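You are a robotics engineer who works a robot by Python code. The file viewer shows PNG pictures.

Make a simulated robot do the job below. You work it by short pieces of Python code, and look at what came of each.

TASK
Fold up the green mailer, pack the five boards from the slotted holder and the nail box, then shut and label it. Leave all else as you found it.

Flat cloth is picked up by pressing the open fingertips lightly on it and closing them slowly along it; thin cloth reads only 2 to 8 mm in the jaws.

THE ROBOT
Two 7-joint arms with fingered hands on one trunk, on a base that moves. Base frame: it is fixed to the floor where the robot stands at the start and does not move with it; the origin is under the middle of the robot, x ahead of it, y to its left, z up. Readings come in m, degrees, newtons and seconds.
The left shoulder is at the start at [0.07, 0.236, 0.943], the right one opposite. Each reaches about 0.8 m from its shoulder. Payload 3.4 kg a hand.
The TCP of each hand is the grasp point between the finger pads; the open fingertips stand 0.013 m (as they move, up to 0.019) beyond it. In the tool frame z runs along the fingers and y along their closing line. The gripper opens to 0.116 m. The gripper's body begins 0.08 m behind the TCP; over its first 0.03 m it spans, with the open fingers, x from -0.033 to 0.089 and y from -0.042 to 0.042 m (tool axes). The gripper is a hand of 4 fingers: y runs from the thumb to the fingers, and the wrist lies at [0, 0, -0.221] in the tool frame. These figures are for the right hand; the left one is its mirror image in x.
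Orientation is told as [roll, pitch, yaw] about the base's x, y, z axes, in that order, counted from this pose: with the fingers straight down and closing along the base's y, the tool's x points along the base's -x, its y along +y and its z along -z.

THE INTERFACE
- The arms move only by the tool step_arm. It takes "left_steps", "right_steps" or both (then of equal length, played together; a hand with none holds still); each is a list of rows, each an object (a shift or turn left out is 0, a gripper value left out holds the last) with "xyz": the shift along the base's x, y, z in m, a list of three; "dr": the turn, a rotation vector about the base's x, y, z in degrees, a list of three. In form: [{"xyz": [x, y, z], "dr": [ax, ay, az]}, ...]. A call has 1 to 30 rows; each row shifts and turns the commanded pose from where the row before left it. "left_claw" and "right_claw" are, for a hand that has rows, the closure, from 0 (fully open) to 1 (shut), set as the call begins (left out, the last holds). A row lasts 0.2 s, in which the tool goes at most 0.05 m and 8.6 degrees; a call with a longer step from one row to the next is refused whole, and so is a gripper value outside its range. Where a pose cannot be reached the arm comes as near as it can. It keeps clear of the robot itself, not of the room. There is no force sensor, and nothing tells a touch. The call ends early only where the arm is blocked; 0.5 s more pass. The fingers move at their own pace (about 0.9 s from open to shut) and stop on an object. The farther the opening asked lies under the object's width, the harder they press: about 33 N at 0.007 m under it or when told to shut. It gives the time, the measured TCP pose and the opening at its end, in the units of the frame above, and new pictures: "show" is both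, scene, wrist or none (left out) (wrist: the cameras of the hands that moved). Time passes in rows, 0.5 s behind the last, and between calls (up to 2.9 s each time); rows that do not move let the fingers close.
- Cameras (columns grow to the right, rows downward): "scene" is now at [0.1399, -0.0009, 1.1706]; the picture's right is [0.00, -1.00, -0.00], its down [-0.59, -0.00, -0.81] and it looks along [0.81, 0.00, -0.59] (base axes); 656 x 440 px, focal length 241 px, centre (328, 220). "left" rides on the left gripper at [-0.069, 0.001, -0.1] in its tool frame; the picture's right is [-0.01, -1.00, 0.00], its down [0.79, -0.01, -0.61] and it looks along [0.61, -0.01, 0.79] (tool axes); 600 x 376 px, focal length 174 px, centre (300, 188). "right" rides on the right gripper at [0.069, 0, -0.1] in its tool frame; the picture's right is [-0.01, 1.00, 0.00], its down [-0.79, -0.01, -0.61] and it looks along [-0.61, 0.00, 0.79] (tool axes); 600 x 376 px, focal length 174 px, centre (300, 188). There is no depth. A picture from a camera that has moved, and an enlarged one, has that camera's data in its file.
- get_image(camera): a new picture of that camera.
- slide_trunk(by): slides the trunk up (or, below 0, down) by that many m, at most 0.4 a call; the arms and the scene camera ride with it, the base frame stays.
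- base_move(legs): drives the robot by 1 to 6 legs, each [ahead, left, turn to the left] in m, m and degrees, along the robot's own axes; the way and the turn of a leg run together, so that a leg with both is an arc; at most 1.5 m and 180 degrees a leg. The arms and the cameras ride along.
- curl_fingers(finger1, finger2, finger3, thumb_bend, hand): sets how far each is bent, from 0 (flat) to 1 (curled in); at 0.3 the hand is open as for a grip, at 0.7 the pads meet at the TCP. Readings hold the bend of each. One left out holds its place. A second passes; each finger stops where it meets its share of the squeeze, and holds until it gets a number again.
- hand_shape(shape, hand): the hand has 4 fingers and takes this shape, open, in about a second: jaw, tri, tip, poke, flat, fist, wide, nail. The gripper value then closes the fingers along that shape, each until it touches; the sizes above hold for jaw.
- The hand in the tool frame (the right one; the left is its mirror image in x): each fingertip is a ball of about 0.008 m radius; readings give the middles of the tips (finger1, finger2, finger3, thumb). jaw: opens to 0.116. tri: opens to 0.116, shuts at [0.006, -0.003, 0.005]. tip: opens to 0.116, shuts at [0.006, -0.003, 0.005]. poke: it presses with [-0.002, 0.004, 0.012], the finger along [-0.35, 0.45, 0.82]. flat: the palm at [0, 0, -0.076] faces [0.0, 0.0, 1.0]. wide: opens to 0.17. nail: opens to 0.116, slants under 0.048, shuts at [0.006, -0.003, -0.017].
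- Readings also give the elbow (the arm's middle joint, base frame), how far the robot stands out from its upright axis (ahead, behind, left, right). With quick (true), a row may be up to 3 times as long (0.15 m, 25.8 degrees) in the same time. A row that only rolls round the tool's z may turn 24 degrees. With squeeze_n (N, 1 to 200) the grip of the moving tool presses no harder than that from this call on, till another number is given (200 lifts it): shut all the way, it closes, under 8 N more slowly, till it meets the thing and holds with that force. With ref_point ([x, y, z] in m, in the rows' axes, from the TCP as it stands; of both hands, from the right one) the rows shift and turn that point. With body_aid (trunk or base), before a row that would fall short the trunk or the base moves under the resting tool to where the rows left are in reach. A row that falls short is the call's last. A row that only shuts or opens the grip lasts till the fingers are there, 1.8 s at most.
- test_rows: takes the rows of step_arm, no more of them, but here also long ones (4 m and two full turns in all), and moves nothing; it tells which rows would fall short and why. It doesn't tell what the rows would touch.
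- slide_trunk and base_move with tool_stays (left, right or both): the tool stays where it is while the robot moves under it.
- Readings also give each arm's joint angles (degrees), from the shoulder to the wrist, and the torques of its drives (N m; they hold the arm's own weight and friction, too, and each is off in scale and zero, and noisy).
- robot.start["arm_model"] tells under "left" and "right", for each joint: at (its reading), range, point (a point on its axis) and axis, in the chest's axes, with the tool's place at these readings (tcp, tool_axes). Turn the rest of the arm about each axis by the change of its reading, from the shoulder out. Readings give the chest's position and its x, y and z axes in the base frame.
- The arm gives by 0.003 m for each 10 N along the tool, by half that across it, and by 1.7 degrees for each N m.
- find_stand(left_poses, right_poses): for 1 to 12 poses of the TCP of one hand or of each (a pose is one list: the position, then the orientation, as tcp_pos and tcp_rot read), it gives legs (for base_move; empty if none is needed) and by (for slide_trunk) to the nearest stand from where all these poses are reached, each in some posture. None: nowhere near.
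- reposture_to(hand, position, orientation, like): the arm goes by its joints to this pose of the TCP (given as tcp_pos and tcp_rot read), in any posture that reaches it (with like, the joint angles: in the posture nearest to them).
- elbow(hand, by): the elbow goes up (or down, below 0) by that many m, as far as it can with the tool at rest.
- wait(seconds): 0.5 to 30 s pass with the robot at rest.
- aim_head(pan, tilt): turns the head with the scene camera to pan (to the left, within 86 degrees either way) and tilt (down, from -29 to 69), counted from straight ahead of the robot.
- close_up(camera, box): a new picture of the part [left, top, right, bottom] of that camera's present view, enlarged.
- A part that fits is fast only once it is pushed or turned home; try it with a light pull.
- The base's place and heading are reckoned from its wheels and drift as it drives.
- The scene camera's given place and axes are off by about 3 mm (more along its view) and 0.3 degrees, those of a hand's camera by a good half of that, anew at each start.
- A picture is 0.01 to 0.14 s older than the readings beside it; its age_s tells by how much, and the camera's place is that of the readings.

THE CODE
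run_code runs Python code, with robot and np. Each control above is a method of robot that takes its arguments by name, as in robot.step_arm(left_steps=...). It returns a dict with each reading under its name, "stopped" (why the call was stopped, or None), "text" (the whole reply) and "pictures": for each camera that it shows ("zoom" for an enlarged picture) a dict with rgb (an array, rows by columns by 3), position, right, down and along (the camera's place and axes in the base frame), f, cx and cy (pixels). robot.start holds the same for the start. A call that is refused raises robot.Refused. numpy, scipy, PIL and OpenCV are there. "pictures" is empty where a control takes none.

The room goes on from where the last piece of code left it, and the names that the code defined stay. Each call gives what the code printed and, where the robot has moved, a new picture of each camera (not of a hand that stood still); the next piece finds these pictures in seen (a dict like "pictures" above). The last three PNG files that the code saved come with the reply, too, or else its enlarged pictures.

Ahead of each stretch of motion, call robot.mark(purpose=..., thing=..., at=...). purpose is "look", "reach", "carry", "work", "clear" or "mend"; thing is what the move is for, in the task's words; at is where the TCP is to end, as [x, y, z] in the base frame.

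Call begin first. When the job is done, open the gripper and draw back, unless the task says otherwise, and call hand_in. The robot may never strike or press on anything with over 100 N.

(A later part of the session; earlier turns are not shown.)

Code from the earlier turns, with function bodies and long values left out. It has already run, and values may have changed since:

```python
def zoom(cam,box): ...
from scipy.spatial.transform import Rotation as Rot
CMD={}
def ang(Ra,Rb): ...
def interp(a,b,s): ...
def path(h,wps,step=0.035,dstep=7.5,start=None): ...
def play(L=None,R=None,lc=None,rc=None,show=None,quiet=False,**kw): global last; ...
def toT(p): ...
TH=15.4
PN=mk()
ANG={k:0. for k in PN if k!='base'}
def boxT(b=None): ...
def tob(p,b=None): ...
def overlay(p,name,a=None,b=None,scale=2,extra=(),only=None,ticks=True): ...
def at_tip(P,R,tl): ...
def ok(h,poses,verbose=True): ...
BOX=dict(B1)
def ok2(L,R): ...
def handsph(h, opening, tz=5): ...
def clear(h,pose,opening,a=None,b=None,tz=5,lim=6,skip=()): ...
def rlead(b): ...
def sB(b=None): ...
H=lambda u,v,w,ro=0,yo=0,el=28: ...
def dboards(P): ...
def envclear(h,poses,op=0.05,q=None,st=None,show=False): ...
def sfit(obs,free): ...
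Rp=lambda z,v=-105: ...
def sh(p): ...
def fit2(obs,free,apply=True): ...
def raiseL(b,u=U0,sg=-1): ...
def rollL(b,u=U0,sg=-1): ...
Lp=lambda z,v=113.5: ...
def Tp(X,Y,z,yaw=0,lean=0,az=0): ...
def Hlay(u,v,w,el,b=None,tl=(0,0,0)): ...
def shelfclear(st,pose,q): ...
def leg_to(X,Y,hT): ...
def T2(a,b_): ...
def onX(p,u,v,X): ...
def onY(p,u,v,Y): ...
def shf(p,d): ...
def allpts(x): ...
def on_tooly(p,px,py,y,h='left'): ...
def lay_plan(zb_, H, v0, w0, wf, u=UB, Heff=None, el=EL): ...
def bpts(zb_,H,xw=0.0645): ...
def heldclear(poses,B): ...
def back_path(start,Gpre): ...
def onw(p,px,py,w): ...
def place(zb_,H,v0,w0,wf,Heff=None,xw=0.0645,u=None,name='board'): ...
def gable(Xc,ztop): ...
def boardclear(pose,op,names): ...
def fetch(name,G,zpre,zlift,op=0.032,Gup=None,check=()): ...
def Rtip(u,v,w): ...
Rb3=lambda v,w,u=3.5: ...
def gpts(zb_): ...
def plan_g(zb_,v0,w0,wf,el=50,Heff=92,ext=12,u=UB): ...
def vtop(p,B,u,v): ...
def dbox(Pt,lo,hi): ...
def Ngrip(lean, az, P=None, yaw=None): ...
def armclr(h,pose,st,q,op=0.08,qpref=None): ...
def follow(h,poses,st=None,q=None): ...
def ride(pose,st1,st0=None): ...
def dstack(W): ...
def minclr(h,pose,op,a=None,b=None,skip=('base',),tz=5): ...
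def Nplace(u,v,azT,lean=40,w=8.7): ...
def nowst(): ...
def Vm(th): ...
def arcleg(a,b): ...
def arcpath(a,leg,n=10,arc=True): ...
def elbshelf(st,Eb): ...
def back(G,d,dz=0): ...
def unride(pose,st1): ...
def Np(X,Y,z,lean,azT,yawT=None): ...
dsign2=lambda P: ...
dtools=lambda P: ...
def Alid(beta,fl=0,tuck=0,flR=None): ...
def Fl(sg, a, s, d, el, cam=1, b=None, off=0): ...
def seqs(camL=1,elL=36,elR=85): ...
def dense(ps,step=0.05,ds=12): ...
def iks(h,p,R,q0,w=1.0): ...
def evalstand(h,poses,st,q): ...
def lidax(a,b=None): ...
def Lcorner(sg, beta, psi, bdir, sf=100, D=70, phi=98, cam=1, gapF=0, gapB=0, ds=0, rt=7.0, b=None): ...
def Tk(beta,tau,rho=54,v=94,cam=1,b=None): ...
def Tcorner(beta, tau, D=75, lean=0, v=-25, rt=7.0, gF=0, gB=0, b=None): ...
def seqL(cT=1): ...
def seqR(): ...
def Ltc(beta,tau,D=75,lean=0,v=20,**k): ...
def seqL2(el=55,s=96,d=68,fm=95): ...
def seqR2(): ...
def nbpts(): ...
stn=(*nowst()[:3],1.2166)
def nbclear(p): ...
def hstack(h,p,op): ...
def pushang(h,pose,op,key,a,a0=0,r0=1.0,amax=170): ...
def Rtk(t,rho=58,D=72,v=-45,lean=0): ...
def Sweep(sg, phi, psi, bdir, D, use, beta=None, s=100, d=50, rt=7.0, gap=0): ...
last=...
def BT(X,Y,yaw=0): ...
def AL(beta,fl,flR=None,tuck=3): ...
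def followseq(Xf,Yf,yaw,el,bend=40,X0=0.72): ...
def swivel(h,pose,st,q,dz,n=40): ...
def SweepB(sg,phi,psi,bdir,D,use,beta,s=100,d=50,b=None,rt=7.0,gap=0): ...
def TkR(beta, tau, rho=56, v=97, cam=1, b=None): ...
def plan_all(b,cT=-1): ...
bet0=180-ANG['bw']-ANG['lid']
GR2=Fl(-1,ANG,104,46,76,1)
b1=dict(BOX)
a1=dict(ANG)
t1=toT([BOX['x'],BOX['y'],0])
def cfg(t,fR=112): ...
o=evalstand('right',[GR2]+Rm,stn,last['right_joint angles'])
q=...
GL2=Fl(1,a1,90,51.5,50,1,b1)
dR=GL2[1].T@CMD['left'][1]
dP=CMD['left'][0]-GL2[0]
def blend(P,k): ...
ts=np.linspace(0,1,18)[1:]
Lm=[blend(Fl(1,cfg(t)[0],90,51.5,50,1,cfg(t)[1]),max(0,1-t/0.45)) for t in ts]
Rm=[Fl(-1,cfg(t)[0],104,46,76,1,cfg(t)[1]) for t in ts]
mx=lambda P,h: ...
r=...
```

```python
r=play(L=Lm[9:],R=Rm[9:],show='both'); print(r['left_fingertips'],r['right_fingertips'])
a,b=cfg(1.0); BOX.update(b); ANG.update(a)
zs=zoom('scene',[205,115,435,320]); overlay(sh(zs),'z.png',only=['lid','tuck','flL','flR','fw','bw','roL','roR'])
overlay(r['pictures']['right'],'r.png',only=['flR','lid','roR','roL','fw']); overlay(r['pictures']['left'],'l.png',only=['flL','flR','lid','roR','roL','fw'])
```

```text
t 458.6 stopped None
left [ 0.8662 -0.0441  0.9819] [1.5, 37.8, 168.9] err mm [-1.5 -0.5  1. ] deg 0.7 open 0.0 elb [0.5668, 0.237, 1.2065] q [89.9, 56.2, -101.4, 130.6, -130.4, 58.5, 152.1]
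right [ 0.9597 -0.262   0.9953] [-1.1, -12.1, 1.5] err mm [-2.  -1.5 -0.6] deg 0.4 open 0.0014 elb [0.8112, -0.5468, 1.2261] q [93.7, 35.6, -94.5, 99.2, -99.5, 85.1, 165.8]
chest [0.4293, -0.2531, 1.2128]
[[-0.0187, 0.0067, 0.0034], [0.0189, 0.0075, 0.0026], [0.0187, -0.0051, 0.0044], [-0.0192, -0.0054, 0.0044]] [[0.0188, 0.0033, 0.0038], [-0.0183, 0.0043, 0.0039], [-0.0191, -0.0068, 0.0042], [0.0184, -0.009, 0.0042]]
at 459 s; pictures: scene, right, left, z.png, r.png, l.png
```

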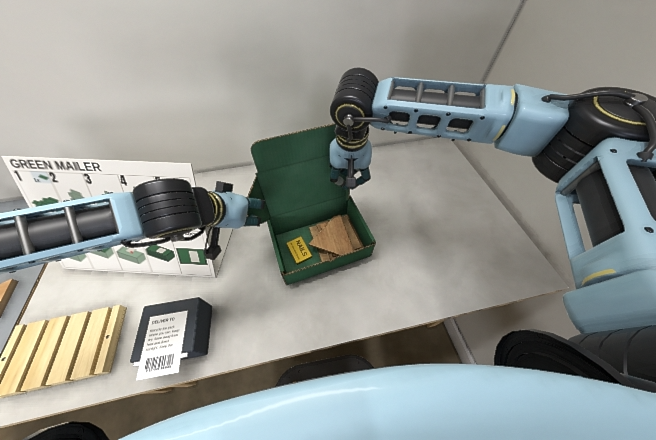

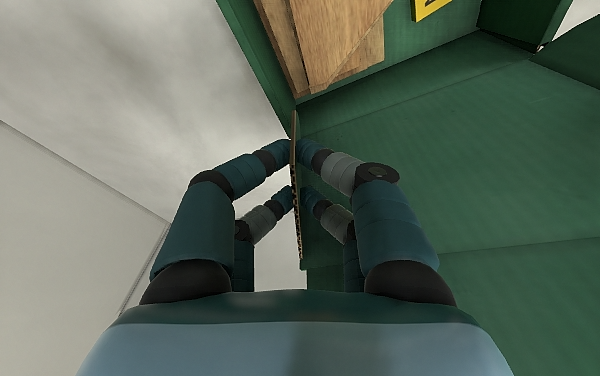

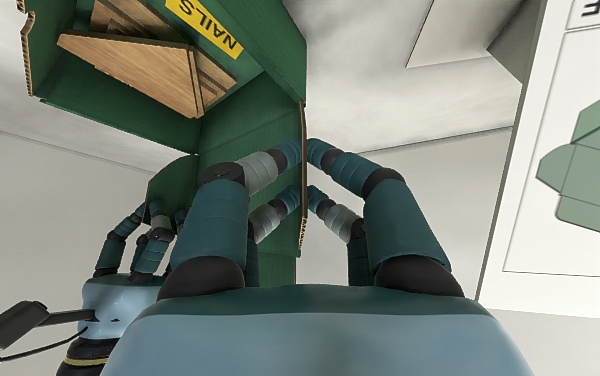

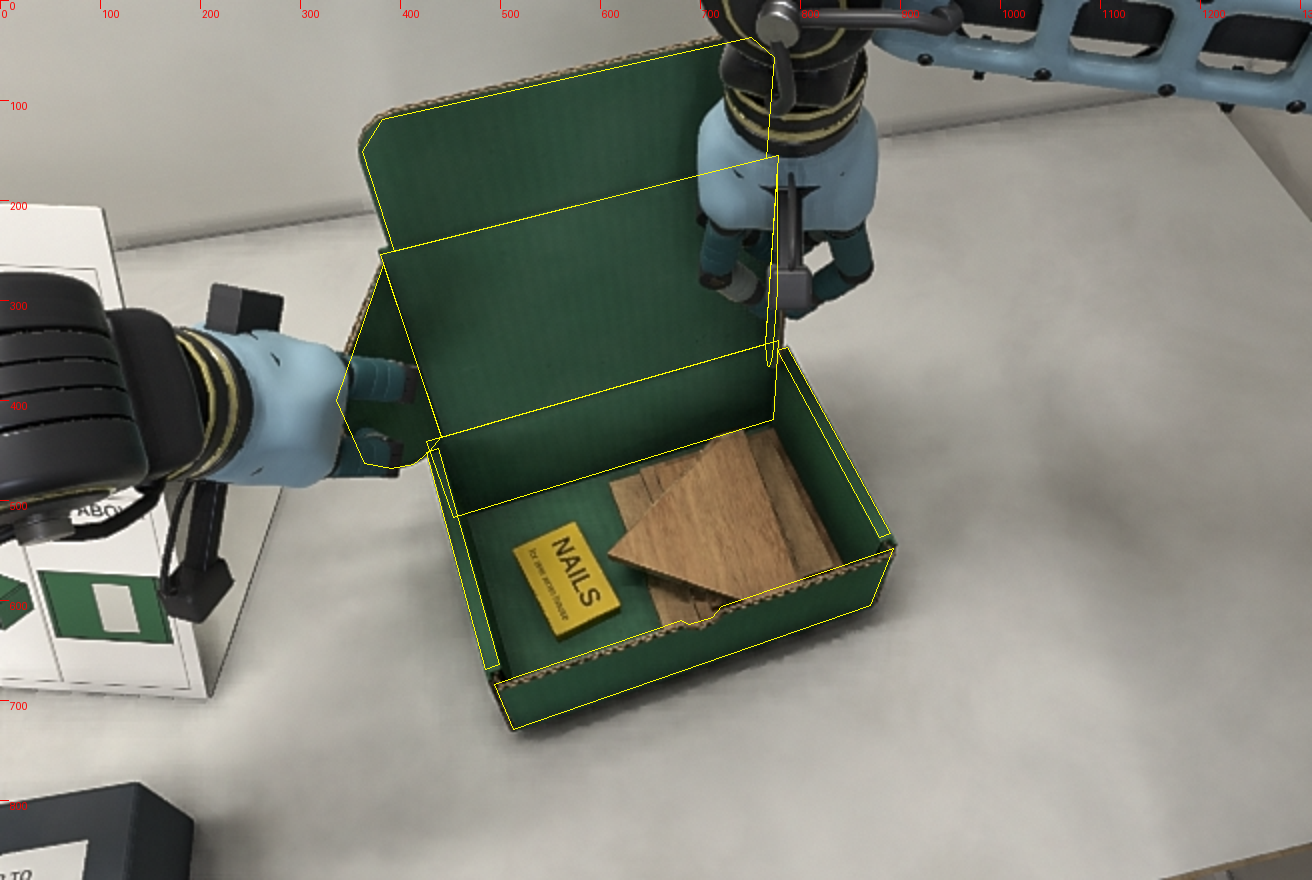

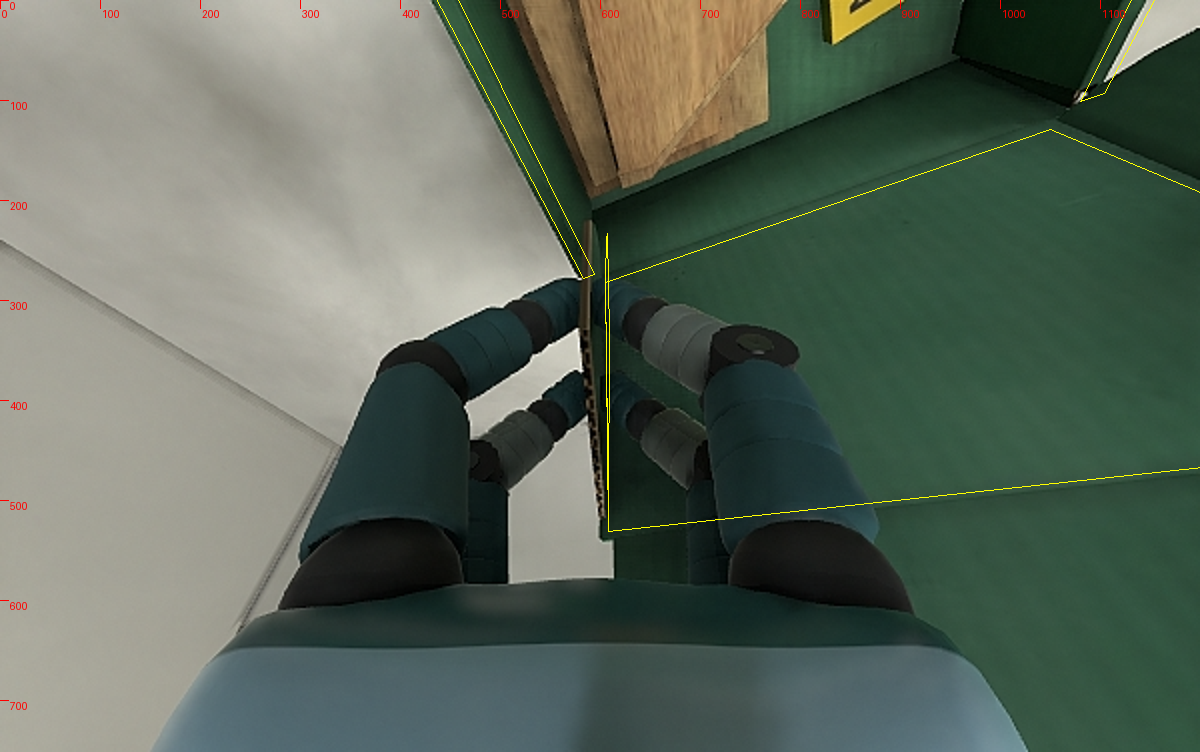

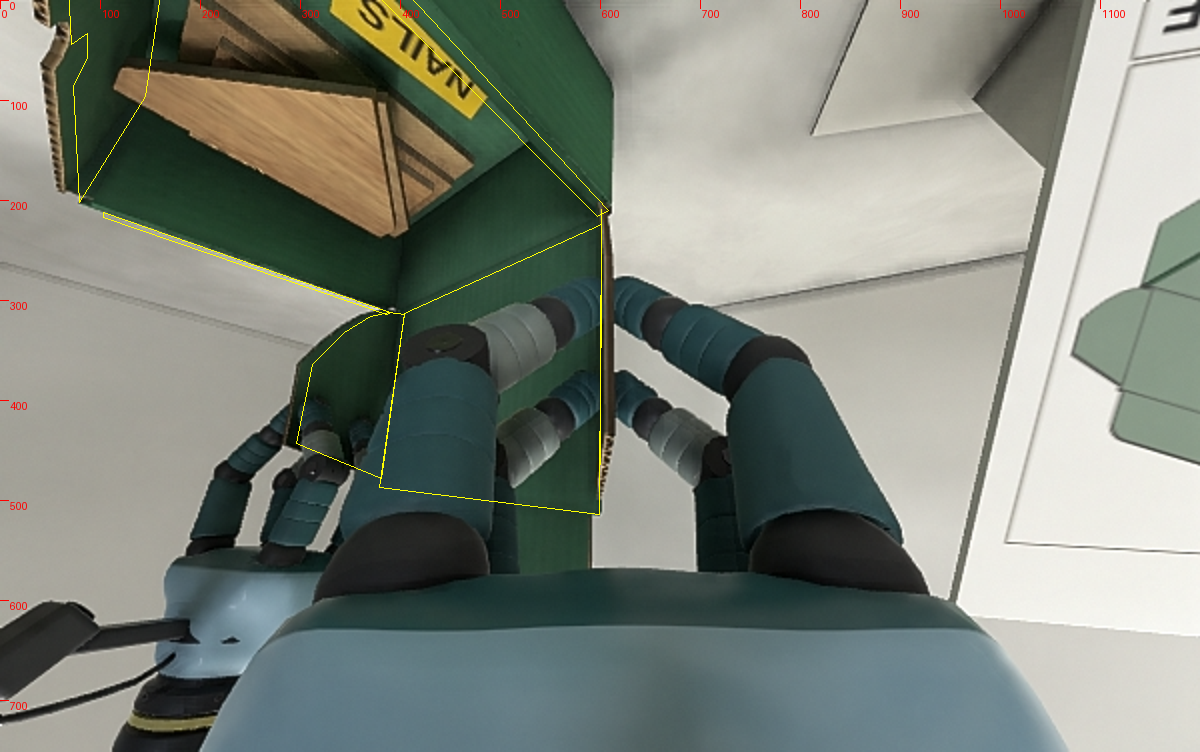

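```python
zq=sh(zs); pr=seen['right']; pl=seen['left']
obs=[(zq,'fw',-161.5,119.5,499,688),(zq,'fw',-161.5,-119.5,894,548),(zq,'lid',162,110,441,436),(zq,'lid',315,110,380,251),(zq,'tuck',392,90,383,116),(zq,'base',78.5,113,467,513),
(pr,'lid',162,110,1060,119),(pr,'lid',315,-110,610,538),(pr,'base',78.5,113,957,57),(pr,'base',78.5,-113,595,209),(pr,'flR',229,-181,591,221),
(pl,'fw',-161.5,-119.5,65,191),(pl,'lid',162,-110,399,314),(pl,'flR',282,-181,287,447),(pl,'flR',229,-181,299,364),(pl,'flL',282,181,604,436)]
a,b,_=fit2(obs,['x','y','yaw','lid','tuck','flL','flR','fw'])
bet0=180-ANG['bw']-ANG['lid']; print(toT([BOX['x'],BOX['y'],0]),BOX['yaw']-TH,bet0)
_hs=handsph
def handsph(h,opening,tz=5):
    if np.isscalar(opening): return _hs(h,opening,tz)
    S1,N=_hs(h,opening[0],tz); S2,_=_hs(h,opening[1],tz); m=np.array([n[:2] in('f3','th') for n in N]); S1[m]=S2[m]; return S1,N
DR_=78; opR=(DR_-16)/1000; bdR=(0.15,0.66,0.73)
def RS(phi,psi=None,d=None): 
    k=(phi-40)/60
    return SweepB(-1,phi,12+10*k if psi is None else psi,bdR,DR_,'front',bet0,s=98,d=56+5*k if d is None else d)
aR=lambda f:Alid(bet0,ANG['flL'],2,f)
preC=RS(38); e1=lidax(ANG)[0][:,0]
Wa=back(Fl(-1,aR(88),104,46,76),0.012); Wb=back(Fl(-1,aR(62),104,46,76),0.052)
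Wc=(preC[0]+e1*0.062-preC[1][:,2]*0.012,interp(Wb,preC,0.75)[1])
RR=path('right',[Wa,Wb,Wc,preC],0.03,8.4); print(len(RR))
for p,x in zip(RR,follow('right',RR)): print(np.round(tob(p[0])),x[0][3:],x[2],x[3],minclr('right',p,opR,aR(58),skip=('flR',)),[minclr('right',p,opR,aR(f),skip=[k for k in PN if k!='flR'])[0] for f in (52,58,64)])
```

```text
{'x': 0.879, 'y': -0.1937, 'yaw': 22.9, 'lid': 0.7, 'tuck': 1.9, 'flL': 54.4, 'flR': 107.8, 'fw': 88.0} res [3.3 3.7 3.4 1.3 0.1 4.6 1.8 2.8 3.8 1.5 2.6 3.3 2.5 0.9 1.5 0.2]
[ 0.796  -0.4202  0.    ] 7.497171615871091 93.46255994501892
17
[  48. -100.  196.] [100. -98.  84. 156.] 0.035 0.0 (8.6, 'lid:f2tip') [-8.0, -2.5, 1.9]
[  46. -107.  201.] [101. -96.  83. 146.] 0.035 0.0 (15.9, 'lid:f2tip') [-1.3, 1.1, -2.7]
[  43. -113.  205.] [101. -95.  82. 137.] 0.035 0.0 (23.8, 'lid:f2tip') [2.0, -0.4, 1.6]
[  43. -120.  215.] [101. -93.  82. 128.] 0.035 0.0 (28.9, 'lid:f2tip') [1.1, 3.2, 9.1]
[  43. -126.  224.] [100. -90.  83. 119.] 0.035 0.0 (34.2, 'lid:f2tip') [8.6, 13.1, 19.2]
[  43. -133.  234.] [ 99. -88.  83. 111.] 0.035 0.0 (39.6, 'lid:f2tip') [20.0, 24.8, 30.6]
[  44. -139.  244.] [ 98. -86.  84. 102.] 0.035 0.0 (44.8, 'tuck:f2tip') [31.8, 35.9, 36.8]
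[  53. -145.  243.] [ 94. -83.  82.  90.] 0.035 0.0 (40.8, 'tuck:f2tip') [36.9, 34.7, 30.1]
[  63. -150.  243.] [ 90. -80.  81.  78.] 0.035 0.0 (37.0, 'tuck:f2tip') [30.5, 26.6, 23.7]
[  73. -156.  242.] [ 84. -76.  81.  65.] 0.035 0.0 (34.4, 'tuck:f2tip') [23.1, 21.2, 20.7]
[  83. -161.  242.] [ 77. -72.  82.  53.] 0.035 0.0 (33.4, 'lid:f2tip') [19.8, 20.1, 21.8]
[  93. -166.  241.] [ 68. -68.  85.  40.] 0.035 0.0 (34.0, 'lid:f2tip') [21.3, 24.3, 26.1]
[ 102. -172.  241.] [ 57. -65.  89.  26.] 0.035 0.0 (37.3, 'lid:f2tip') [28.3, 29.0, 30.0]
[ 112. -177.  240.] [ 42. -63.  95.  12.] 0.035 0.0 (43.2, 'lid:f2tip') [33.7, 35.2, 36.8]
[ 110. -175.  217.] [ 33. -63.  98.   1.] 0.035 0.0 (43.3, 'lid:f2tip') [17.1, 20.5, 23.8]
[ 108. -172.  193.] [ 11. -63. 103. -15.] 0.035 0.001 (46.0, 'lid:f2tip') [11.8, 16.8, 21.5]
[ 106. -169.  170.] [  3. -65. 106. -25.] 0.035 0.013 (48.7, 'lid:f2tip') [12.2, 17.5, 22.5]
at 459 s; pictures: none, as the robot has not moved
```

```python
def SweepB(sg,phi,psi,bdir,D,use,beta,s=100,d=50,b=None,rt=7.0,gap=0,ds=0):
    R,h0=lidax(Alid(beta),b); e1,e2,e3=R[:,0],sg*R[:,1],R[:,2]; ps,ph=np.radians(psi),np.radians(phi); o=3+rt+gap
    F=h0+(s*e1+(110+d*np.cos(ph)+o*np.sin(ph))*e2+(d*np.sin(ph)-o*np.cos(ph))*e3)/1000
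    y=(np.cos(ps)*e3+np.sin(ps)*e2)*np.sqrt(1-(ds/D)**2)+e1*ds/D; M=F+y*D/2000*(1 if use=='back' else -1)
    bd=boxT(b)[0]@np.array([bdir[0],sg*bdir[1],bdir[2]]); z=-(bd-y*(bd@y)); z/=np.linalg.norm(z)
    x=np.cross(y,z); outw=1 if x@(e2-e1)>0 else -1; x=x*outw*(-1 if sg>0 else 1); Rr=np.c_[x,np.cross(z,x),z]
    return at_tip(M,Rr,(0.019*sg,0,0.005))
bdR=(-0.1,0.68,0.73); DSR=-28
def RS(phi):
    k=(phi-40)/60
    return SweepB(-1,phi,10+14*k,bdR,DR_,'front',bet0,s=95,d=54+0.5*k,ds=DSR)
preC=RS(40)
Wc=(preC[0]+e1*0.068-preC[1][:,2]*0.012,interp(Wb,preC,0.75)[1])
RR=path('right',[Wa,Wb,Wc,preC],0.03,8.4); RP=[RS(f) for f in (50,60,70,80,90,100)]; print(len(RR))
o=follow('right',RR+RP)
for p,x in list(zip(RR,o))[6:]: print(np.round(tob(p[0])),x[0][3:],x[2],x[3],minclr('right',p,opR,aR(58),skip=('flR',)),[minclr('right',p,opR,aR(f),skip=[k for k in PN if k!='flR'])[0] for f in (52,58,64)])
f=50
for p,x in zip(RP,o[len(RR):]):
    f,nm,d=pushang('right',p,opR,'flR',aR(0),a0=f); print(np.round(tob(p[0])),x[0][3:],x[3],f,nm,minclr('right',p,opR,aR(f),skip=('flR',)))
print(ok('right',RR+RP))
```

```text
18
[  44. -139.  244.] [ 98. -86.  84. 102.] 0.035 0.0 (44.8, 'tuck:f2tip') [31.8, 35.9, 36.8]
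[  52. -144.  246.] [ 97. -85.  81.  93.] 0.035 0.0 (41.9, 'tuck:f2tip') [38.4, 36.2, 31.6]
[  60. -149.  248.] [ 96. -84.  79.  83.] 0.035 0.0 (39.1, 'tuck:f2tip') [33.7, 29.5, 26.2]
[  68. -153.  249.] [ 94. -82.  76.  72.] 0.035 0.0 (37.0, 'tuck:f2tip') [27.3, 24.6, 23.3]
[  76. -158.  251.] [ 91. -79.  75.  61.] 0.035 0.0 (35.9, 'tuck:f2tip') [23.4, 22.9, 23.3]
[  85. -163.  253.] [ 87. -76.  74.  50.] 0.035 0.0 (36.3, 'tuck:f2tip') [23.1, 24.3, 26.7]
[  93. -167.  255.] [ 82. -72.  74.  39.] 0.035 0.0 (38.3, 'tuck:f2tip') [26.5, 29.6, 32.5]
[ 101. -172.  257.] [ 77. -69.  76.  27.] 0.035 0.0 (42.0, 'lid:f2tip') [33.5, 35.2, 36.0]
[ 110. -177.  258.] [ 70. -65.  78.  15.] 0.035 0.0 (46.5, 'lid:f2tip') [38.8, 39.9, 41.2]
[ 109. -174.  233.] [ 67. -63.  77.   5.] 0.035 0.0 (43.4, 'lid:f2tip') [17.4, 20.3, 23.3]
[ 108. -171.  207.] [ 63. -61.  78.  -6.] 0.035 0.0 (45.2, 'lid:f2tip') [9.0, 14.1, 18.8]
[ 107. -168.  182.] [ 58. -60.  79. -17.] 0.035 0.0 (46.5, 'lid:f3tip') [10.0, 15.2, 20.1]
[  99. -162.  183.] [ 61. -60.  79. -17.] 0.0 51.0 f2tip (34.7, 'lid:f3tip')
[  93. -153.  183.] [ 63. -60.  79. -16.] 0.0 61.0 f2tip (22.8, 'lid:f3tip')
[  87. -144.  184.] [ 65. -61.  79. -16.] 0.0 70.0 f2tip (12.2, 'lid:f3tip')
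[  83. -134.  184.] [ 67. -62.  79. -16.] 0.0 80.0 f2tip (5.9, 'lid:f3tip')
[  81. -123.  185.] [ 68. -62.  80. -16.] 0.0 91.0 f2tip (2.2, 'lid:f3tip')
[  80. -112.  185.] [ 68. -63.  80. -16.] 0.0 100.0 f2tip (0.1, 'lid:f3tip')
True
at 459 s; pictures: scene
```

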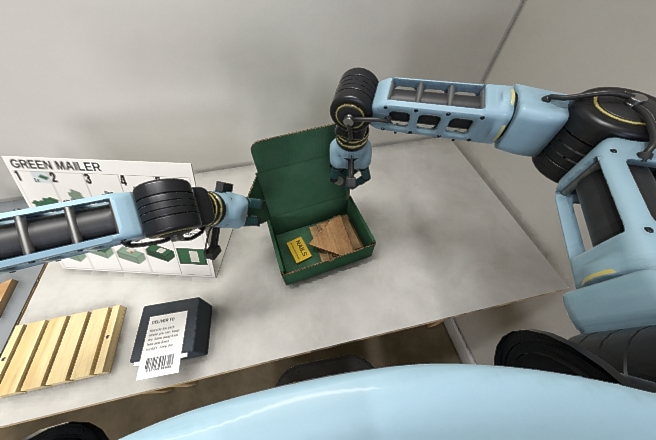

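```python
robot.mark(purpose='reach',thing='right side flap of the lid (from outside)',at=[float(x) for x in preC[0]])
r=play(R=RR[:15],rc=1-opR/0.116,show='both'); pr=r['pictures']['right']; overlay(pr,'r.png',a=aR(56),only=['flR','lid','roR','tuck'])
zs=zoom('scene',[205,115,435,320]); overlay(sh(zs),'z.png',a=aR(56),only=['lid','tuck','flL','flR','fw','roL','roR'])
```

```text
t 462.2 stopped None
left [ 0.8665 -0.0444  0.982 ] [1.5, 37.8, 168.9] err mm [-1.2 -0.8  1.1] deg 0.7 open 0.0 elb [0.5668, 0.237, 1.2065] q [90.0, 56.3, -101.4, 130.6, -130.3, 58.5, 152.1]
right [ 1.0466 -0.3149  1.0622] [-12.1, -35.4, 112.5] err mm [-2.  -1.1 -0. ] deg 0.4 open 0.0621 elb [0.7877, -0.6001, 1.1999] q [84.1, 47.6, -75.2, 71.4, -66.2, 77.7, 16.0]
chest [0.4296, -0.2536, 1.2124]
at 462 s; pictures: scene, right, r.png, z.png
```

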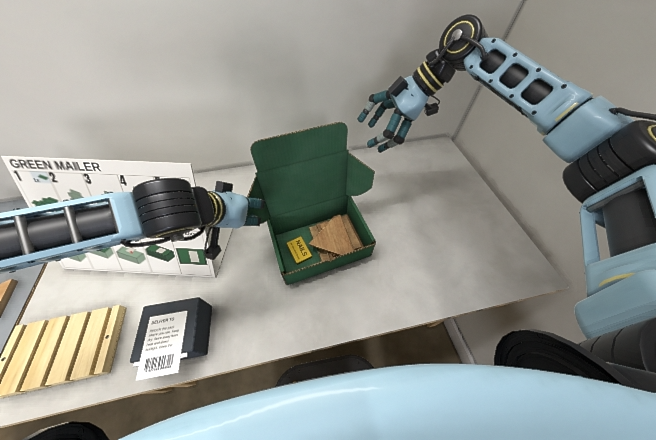

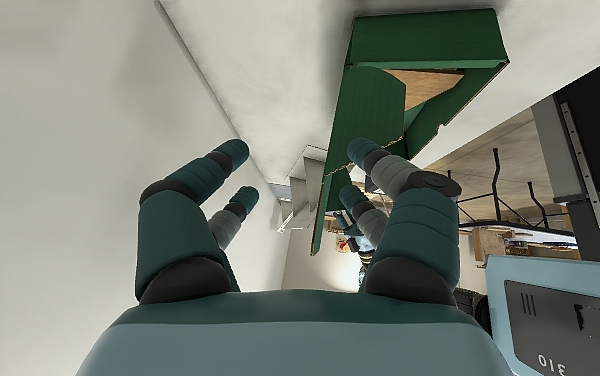

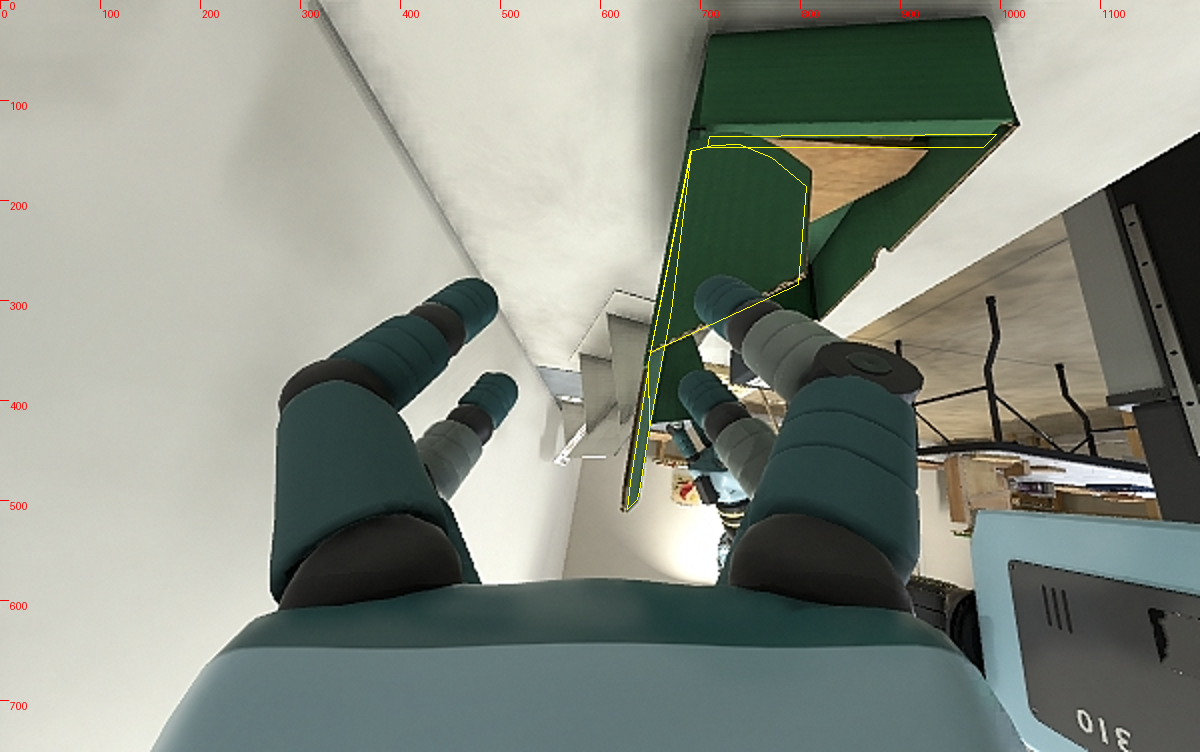

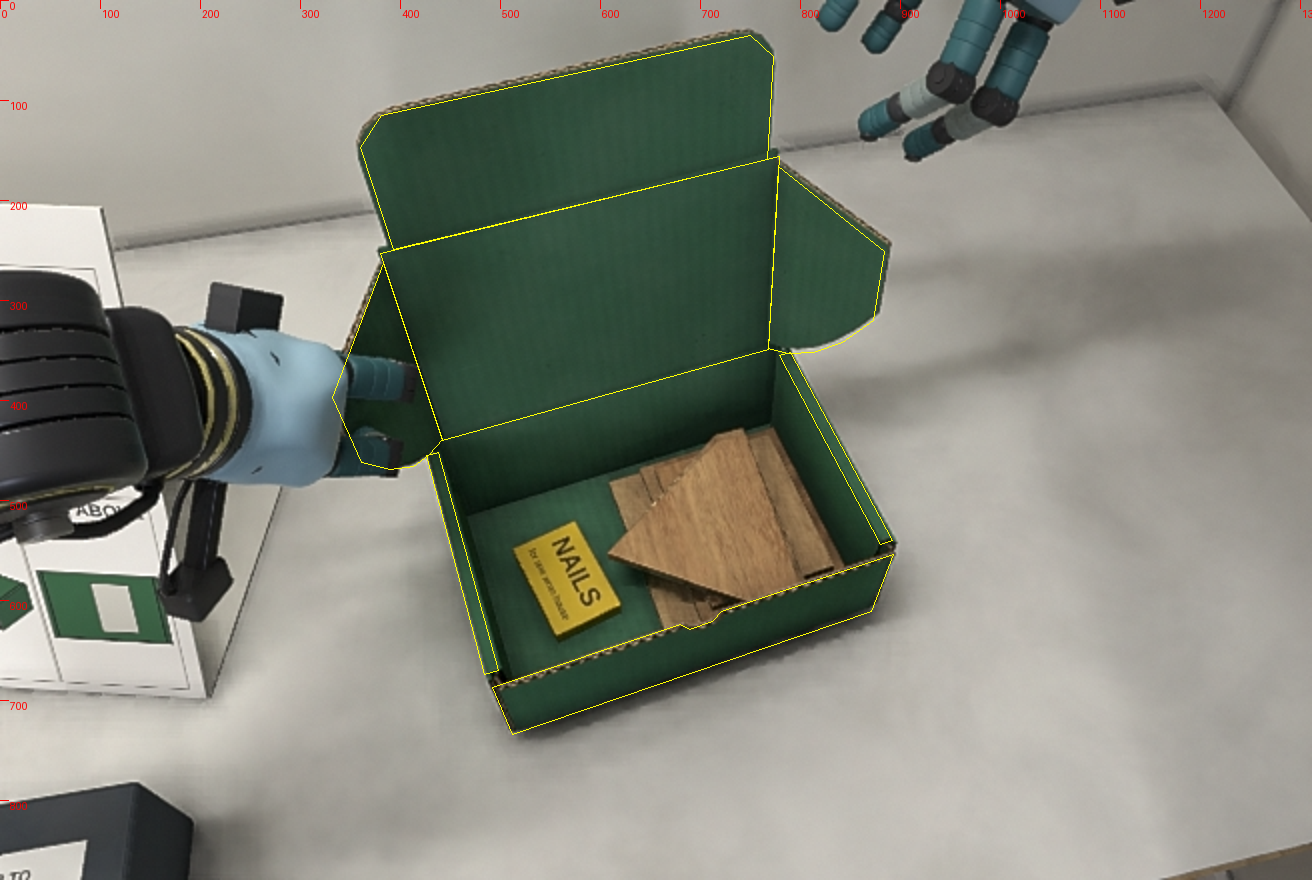

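```python
robot.mark(purpose='work',thing='right side flap of the lid',at=[float(x) for x in RP[-1][0]])
r=play(R=RR[15:]+RP,show='both'); pr=r['pictures']['right']; overlay(pr,'r.png',a=aR(100),only=['flR','lid','roR','tuck'])
zs=zoom('scene',[205,115,435,320]); overlay(sh(zs),'z.png',a=aR(100),only=['lid','tuck','flL','flR','fw','roL','roR']); print(r['right_fingertips'])
```

```text
t 464.4 stopped None
left [ 0.8665 -0.0445  0.9819] [1.5, 37.8, 168.9] err mm [-1.2 -0.9  1. ] deg 0.7 open 0.0 elb [0.5668, 0.237, 1.2065] q [90.0, 56.3, -101.4, 130.6, -130.3, 58.6, 152.1]
right [ 0.9932 -0.2665  0.9895] [-21.5, -34.1, 149.0] err mm [-2.6 -1.1  0.5] deg 0.3 open 0.0625 elb [0.7959, -0.5743, 1.1607] q [74.8, 40.6, -74.4, 69.9, -64.5, 80.2, -14.6]
chest [0.4298, -0.2535, 1.2124]
[[0.0189, 0.04, 0.0047], [-0.0191, 0.0385, 0.0053], [-0.0189, -0.0389, 0.0049], [0.0189, -0.0391, 0.0041]]
at 464 s; pictures: scene, right, r.png, z.png
```

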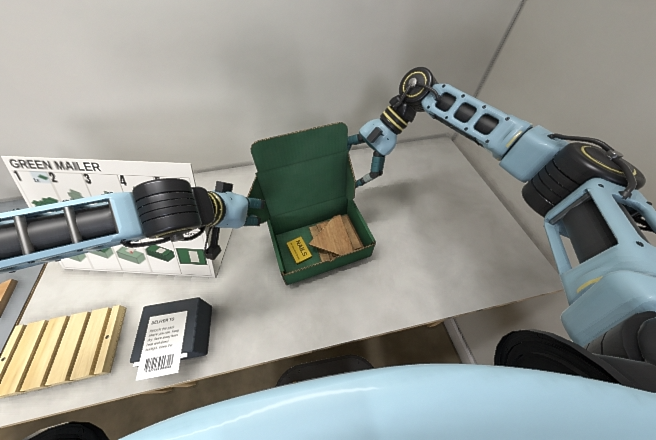

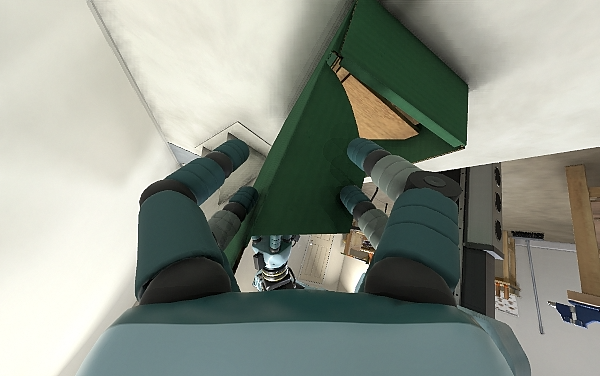

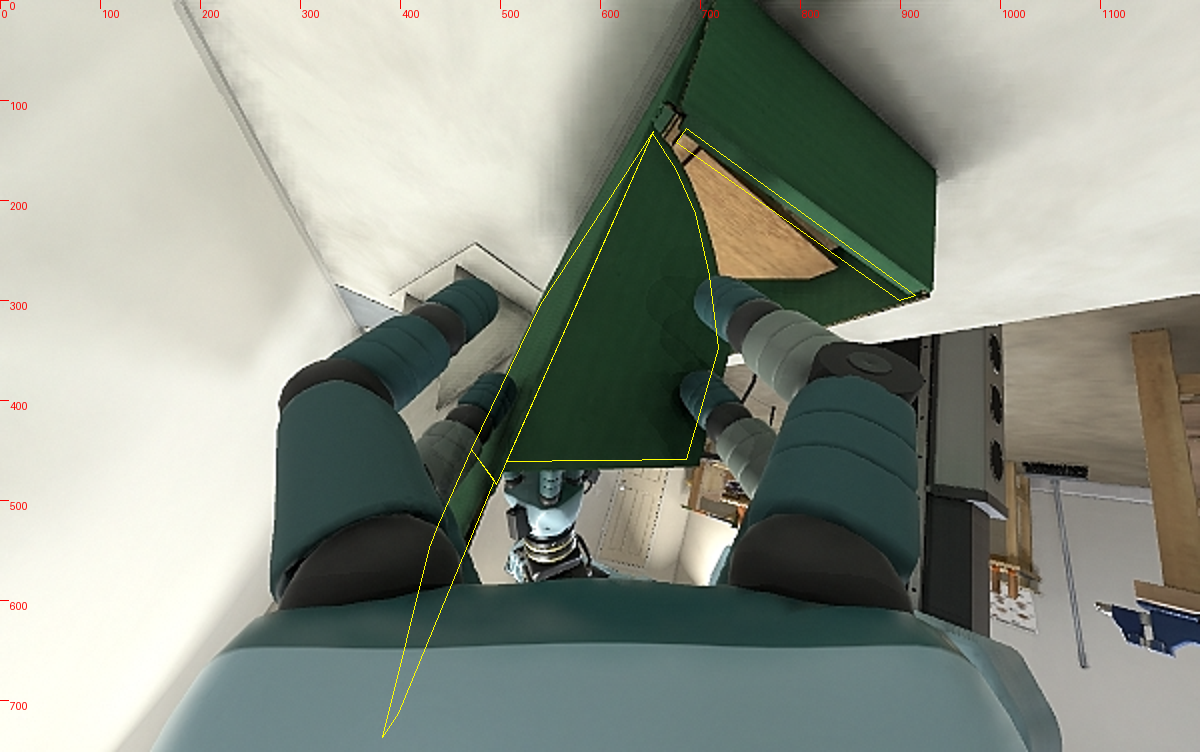

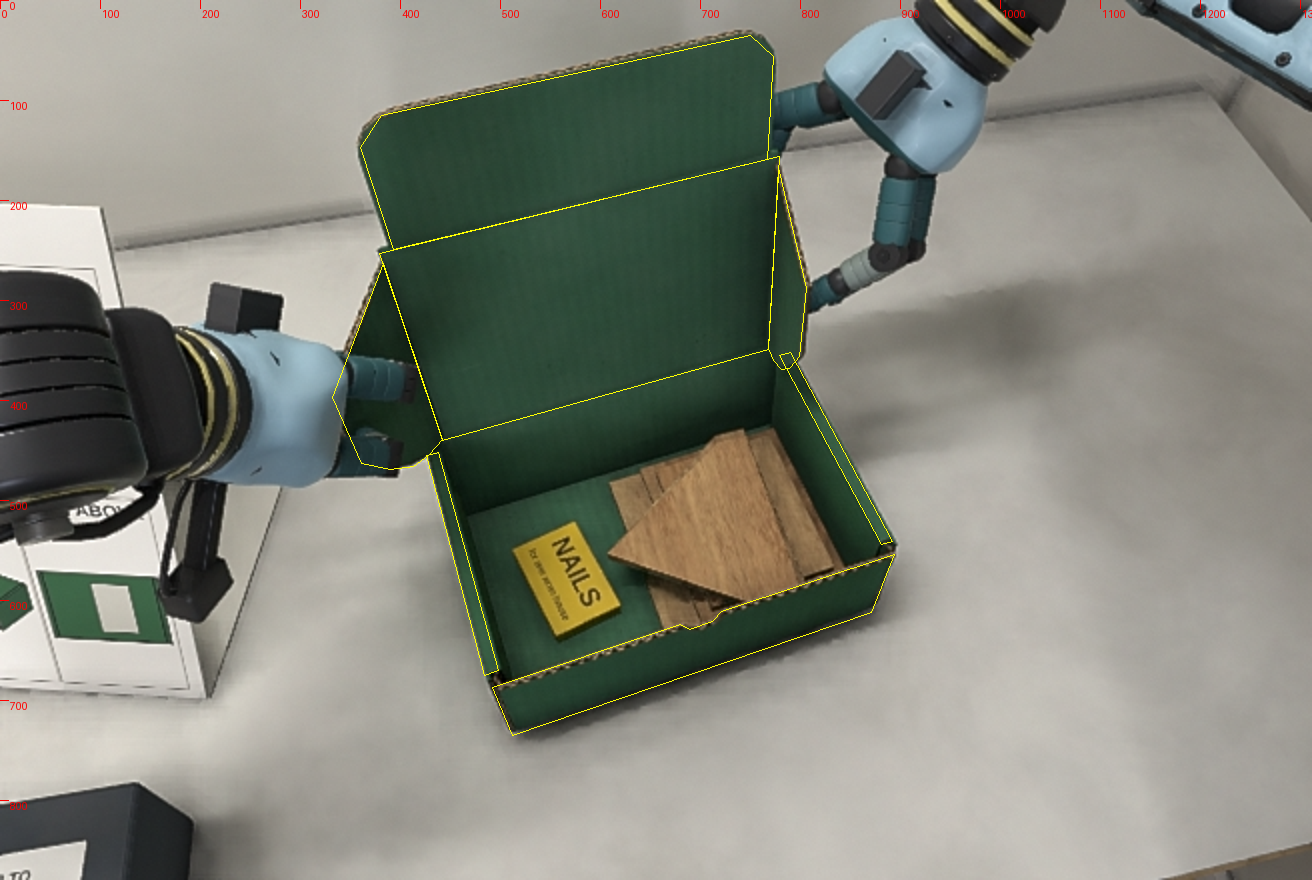

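```python
OPA=(0.10,-0.005)
bd0=boxT()[0].T@-CMD['left'][1][:,2]; print(np.round(bd0,2))
bdL=np.array([0.05,0.68,0.73]); f0=ANG['flL']
def LS(k,beta=None,psi1=26,d1=47,s=102):
    phi=f0+(100-f0)*min(1,k*1.25); return SweepB(1,phi,-f0+(psi1+f0)*k,bd0*(1-k)+bdL*k,10.6,'back',bet0 if beta is None else beta,s=s,d=38+(d1-38)*k,rt=5+k)
print(np.round((LS(0)[0]-CMD['left'][0])*1000,1),ang(LS(0)[1],CMD['left'][1]))
LP=[LS(k) for k in np.linspace(0,1,12)[1:]]; print(mx(LP,'left'))
f=50; q=last['left_joint angles']
for p in LP:
    a=Alid(bet0,f,2,99); f,nm,d=pushang('left',p,OPA,'flL',a,a0=f,r0=2.5); q,e,c,dd,E,Wr=armclr('left',p,stn,q,op=OPA)
    print(np.round(tob(p[0])),f,nm,minclr('left',p,OPA,Alid(bet0,f,2,99),skip=('flL',)),c[0],np.round(q[3:]))
def Rlow(be):
    k=(bet0-be)/(bet0-34); ds=DSR*(1-k)+0*k; psi=24+24*k
    n=DR_*np.cos(np.radians(psi))*np.sqrt(1-(ds/DR_)**2)-9.5; d=(n+10*np.cos(np.radians(99)))/np.sin(np.radians(99))
    return SweepB(-1,99,psi,np.array(bdR)*(1-k)+np.array([0.1,0.62,0.77])*k,DR_,'front',be,s=95+22*k,d=d,ds=ds)
def Llow(be):
    k=(bet0-be)/(bet0-34); return SweepB(1,100,26+26*k,bdL*(1-k)+np.array([0.1,0.66,0.74])*k,10.6,'back',be,s=102+8*k,d=47-5*k,rt=6)
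bes=np.linspace(bet0,34,11)[1:]; RL=[Rlow(b) for b in bes]; LLo=[Llow(b) for b in bes]
print(np.round((Rlow(bet0)[0]-CMD['right'][0])*1000,1))
for be,pR,pL,x in zip(bes,RL,LLo,follow('right',RL)):
    a=Alid(be,100,2,99); q,e,c,dd,E,Wr=armclr('left',pL,stn,q,op=OPA)
    print('%.0f'%be,'R',clear('right',pR,opR,a,lim=6,skip=('base',)),x[2],'| L',clear('left',pL,OPA,a,lim=8,skip=('base',)),c[0],'%.3f'%e)
print(ok2(LP+LLo,[CMD['right']]*len(LP)+RL))
```

```text
[-0.5   0.36  0.78]
[-0.7  1.8  0.4] 1.374888801344489
8.516536393325918
[ 46. 145. 178.] 60.0 f3tip (31.7, 'lid:f3tip') 0.059 [ 129. -124.   51.  140.]
[ 44. 145. 178.] 65.0 f3tip (32.4, 'lid:f3tip') 0.056 [ 127. -116.   47.  127.]
[ 42. 144. 179.] 71.0 f3tip (33.2, 'lid:f3tip') 0.053 [ 124. -106.   44.  112.]
[ 41. 143. 179.] 76.0 f3tip (34.0, 'lid:f3tip') 0.051 [121. -96.  43.  98.]
[ 41. 141. 179.] 81.0 f3tip (33.2, 'lid:f3mid') 0.051 [117. -86.  43.  83.]
[ 41. 139. 179.] 86.0 f3tip (30.5, 'lid:f3mid') 0.049 [113. -78.  45.  69.]
[ 42. 136. 179.] 91.0 f3tip (25.7, 'lid:f3mid') 0.042 [109. -70.  48.  56.]
[ 42. 132. 179.] 96.0 f3tip (19.0, 'lid:f3prox') 0.035 [104. -64.  53.  45.]
[ 44. 129. 178.] 100.0 f3tip (11.5, 'lid:f3prox') 0.022 [ 98. -60.  57.  35.]
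[ 45. 129. 178.] 100.0 f3tip (6.9, 'lid:f3prox') 0.007 [ 93. -56.  63.  25.]
[ 47. 129. 178.] 100.0 f3tip (2.4, 'lid:f3prox') -0.008 [ 86. -53.  69.  17.]
[-1.2 -1.3  0.1]
88 R lid:f3tip-1,f3mid+0 tuck:f3mid+5,f3prox+6 flR:f2tip-1,f2mid+4 0.035 | L lid:f3mid+1,f3prox+1 flL:f3tip-2,f3mid-3,f3prox-3 -0.003 0.000
82 R lid:f3tip-2,f3mid+0 flR:f2tip-1,f2mid+4 0.035 | L lid:f3mid+0,f3prox-1 flL:f3tip-2,f3mid-4,f3prox-5 0.0 0.000
76 R lid:f3tip-1,f3mid+1 flR:f2tip-1,f2mid+4 0.035 | L lid:f3mid-2,f3prox-2 flL:f3tip-2,f3mid-5,f3prox-6 0.003 0.000
70 R lid:f3tip-2,f3mid+1 flR:f2tip-1,f2mid+4 0.035 | L lid:f3mid-3,f3prox-4 flL:f3tip-2,f3mid-6,f3prox-7 0.006 0.000
64 R lid:f3tip-2,f3mid+2 flR:f2tip-1,f2mid+4 0.035 | L lid:f3mid-4,f3prox-5 flL:f3tip-2,f3mid-7,f3prox-8 0.009 0.000
58 R lid:f3tip-1,f3mid+3 flR:f2tip-1,f2mid+4 0.035 | L lid:f3mid-5,f3prox-6 flL:f3tip-2,f3mid-8,f3prox-8 0.012 0.000
52 R lid:f3tip-2,f3mid+3 flR:f2tip-1,f2mid+4 0.035 | L lid:f3mid-6,f3prox-6 flL:f3tip-2,f3mid-8,f3prox-7,thmid+5 0.015 0.000
46 R lid:f3tip-1,f3mid+4 flR:f2tip-1,f2mid+4 0.035 | L lid:f3mid-7,f3prox-7,thmid+5 flL:f3tip-2,f3mid-10,f3prox-6,thtip+8,thmid+3 0.017 0.000
40 R lid:f3tip-1,f3mid+4 flR:f2tip-1,f2mid+4 0.035 | L lid:f3mid-8,f3prox-7,thmid+2 flL:f3tip-2,f3mid-10,f3prox-5,thtip+6,thmid+0 0.02 0.000
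34 R lid:f3tip-2,f3mid+4 roR:f1tip+5 flR:f2tip-1,f2mid+4 0.035 | L lid:f3mid-9,f3prox-7,thmid-1,thprox+6 owL:thtip+4 roL:thtip+1,thmid+7 iwL:thtip+5 flL:f3tip-2,f3mid-10,f3prox-4,thtip+4,thmid-3,thprox+8 0.025 0.000
True
at 464 s; pictures: scene
```

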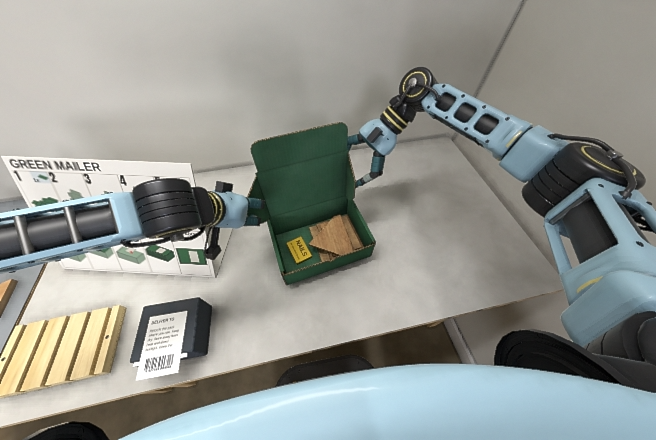

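```python
bdL=np.array([-0.16,0.68,0.71]); OPA=(0.09,-0.005)
LP=[LS(k,psi1=-12,d1=48) for k in np.linspace(0,1,8)[1:]]; print(mx(LP,'left'))
f=50; q=last['left_joint angles']
for p in LP:
    a=Alid(bet0,f,2,99); f,nm,d=pushang('left',p,OPA,'flL',a,a0=f,r0=2.5); q,e,c,dd,E,Wr=armclr('left',p,stn,q,op=OPA)
    print(np.round(tob(p[0])),f,nm,minclr('left',p,OPA,Alid(bet0,f,2,99),skip=('flL',)),c[0],np.round(q[3:]))
RLf=LP[-1][1]
def Llow(be):
    k=(bet0-be)/(bet0-34); P=SweepB(1,100,0,bdL,10.6,'back',be,s=102+14*k,d=48-8*k,rt=6); F=P[0]+P[1]@np.array([0.019,-0.0053,0.005])
    return at_tip(F,RLf,(0.019,-0.0053,0.005))
print(np.round((Llow(bet0)[0]-LP[-1][0])*1000,1))
LLo=[Llow(b) for b in bes]
for be,pL in zip(bes,LLo):
    a=Alid(be,100,2,99); q,e,c,dd,E,Wr=armclr('left',pL,stn,q,op=OPA)
    print('%.0f'%be,'| L',clear('left',pL,OPA,a,lim=8,skip=('base',)),c[0],'%.3f'%e,np.round(q[3:]))
print(ok2(LP+LLo,[CMD['right']]*len(LP)+RL))
```

```text
7.215696449136375
[ 44. 143. 178.] 63.0 f3tip (32.3, 'lid:f3tip') 0.062 [ 130. -127.   52.  143.]
[ 40. 141. 178.] 71.0 f3tip (33.6, 'lid:f3tip') 0.062 [ 129. -122.   47.  134.]
[ 37. 138. 178.] 79.0 f3tip (35.0, 'lid:f3tip') 0.062 [ 127. -116.   43.  124.]
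[ 35. 133. 178.] 87.0 f3tip (36.0, 'lid:f3mid') 0.063 [ 125. -109.   40.  113.]
[ 34. 128. 178.] 95.0 f3tip (34.7, 'lid:f3mid') 0.065 [ 123. -100.   37.  100.]
[ 34. 125. 178.] 100.0 f3tip (32.1, 'lid:f3mid') 0.064 [120. -90.  35.  85.]
[ 34. 126. 177.] 100.0 f3tip (30.7, 'lid:f3mid') 0.056 [117. -79.  35.  69.]
[0. 0. 0.]
88 | L flL:f3tip-2,f3mid+2 0.063 0.000 [119. -81.  34.  71.]
82 | L flL:f3tip-2,f3mid+2 0.07 0.000 [121. -83.  33.  73.]
76 | L flL:f3tip-2,f3mid+2 0.076 0.000 [122. -86.  32.  75.]
70 | L flL:f3tip-2,f3mid+2 0.081 0.000 [124. -89.  31.  77.]
64 | L flL:f3tip-2,f3mid+2 0.086 0.000 [125. -92.  30.  79.]
58 | L flL:f3tip-2,f3mid+2 0.089 0.000 [126. -95.  29.  81.]
52 | L flL:f3tip-2,f3mid+2 0.092 0.000 [127. -98.  28.  83.]
46 | L flL:f3tip-2,f3mid+2 0.094 0.000 [ 127. -101.   27.   85.]
40 | L flL:f3tip-2,f3mid+2 0.095 0.000 [ 127. -105.   26.   87.]
34 | L fw:f1tip+7 owL:thtip+6 flL:f3tip-2,f3mid+2 0.095 0.000 [ 127. -108.   24.   88.]
True
at 464 s; pictures: scene
```

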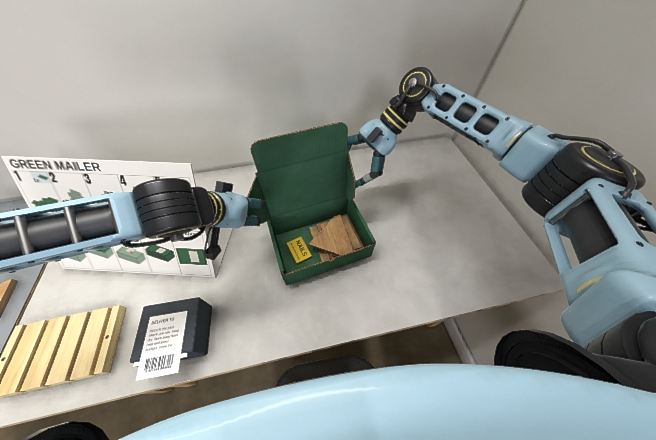

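```python
robot.mark(purpose='work',thing='left side flap of the lid',at=[float(x) for x in LP[-1][0]])
r=robot.curl_fingers(finger1=0.39,finger2=0.39,hand='left'); last=r; print(r['left_fingertips'],r['left_bend'])
ft=np.array(r['left_fingertips'])
if ft[0,1]>0.04 and ft[2,1]>-0.012:
    r=play(L=LP,show='both'); print(r['left_fingertips']); a=Alid(bet0,100,2,99)
    overlay(r['pictures']['left'],'l.png',a=a,only=['flL','lid','roL','tuck'])
    zs=zoom('scene',[205,115,435,320]); overlay(sh(zs),'z.png',a=a,only=['lid','tuck','flL','flR','fw','roL','roR'])
```

```text
[[-0.0184, 0.0412, 0.0069], [0.0191, 0.0418, 0.0057], [0.0184, -0.0059, 0.0038], [-0.0189, -0.0072, 0.0051]] [0.47, 0.47, 0.71, 0.7]
t 467.4 stopped None
left [ 0.8614 -0.064   0.9822] [4.7, 44.3, 128.6] err mm [0.1 0.4 1.3] deg 0.4 open 0.042 elb [0.5404, 0.2526, 1.201] q [87.2, 62.1, -100.6, 117.1, -79.2, 36.9, 69.1]
right [ 0.9935 -0.2652  0.9877] [-21.6, -34.2, 148.9] err mm [-2.3  0.2 -1.3] deg 0.3 open 0.0624 elb [0.7965, -0.5709, 1.1609] q [74.6, 40.5, -74.4, 69.8, -64.5, 80.0, -14.9]
chest [0.4311, -0.2535, 1.2134]
[[-0.0189, 0.0506, 0.0057], [0.019, 0.0523, 0.0049], [0.0184, -0.0059, 0.0038], [-0.0188, -0.0059, 0.0055]]
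at 467 s; pictures: scene, left, l.png, z.png
```

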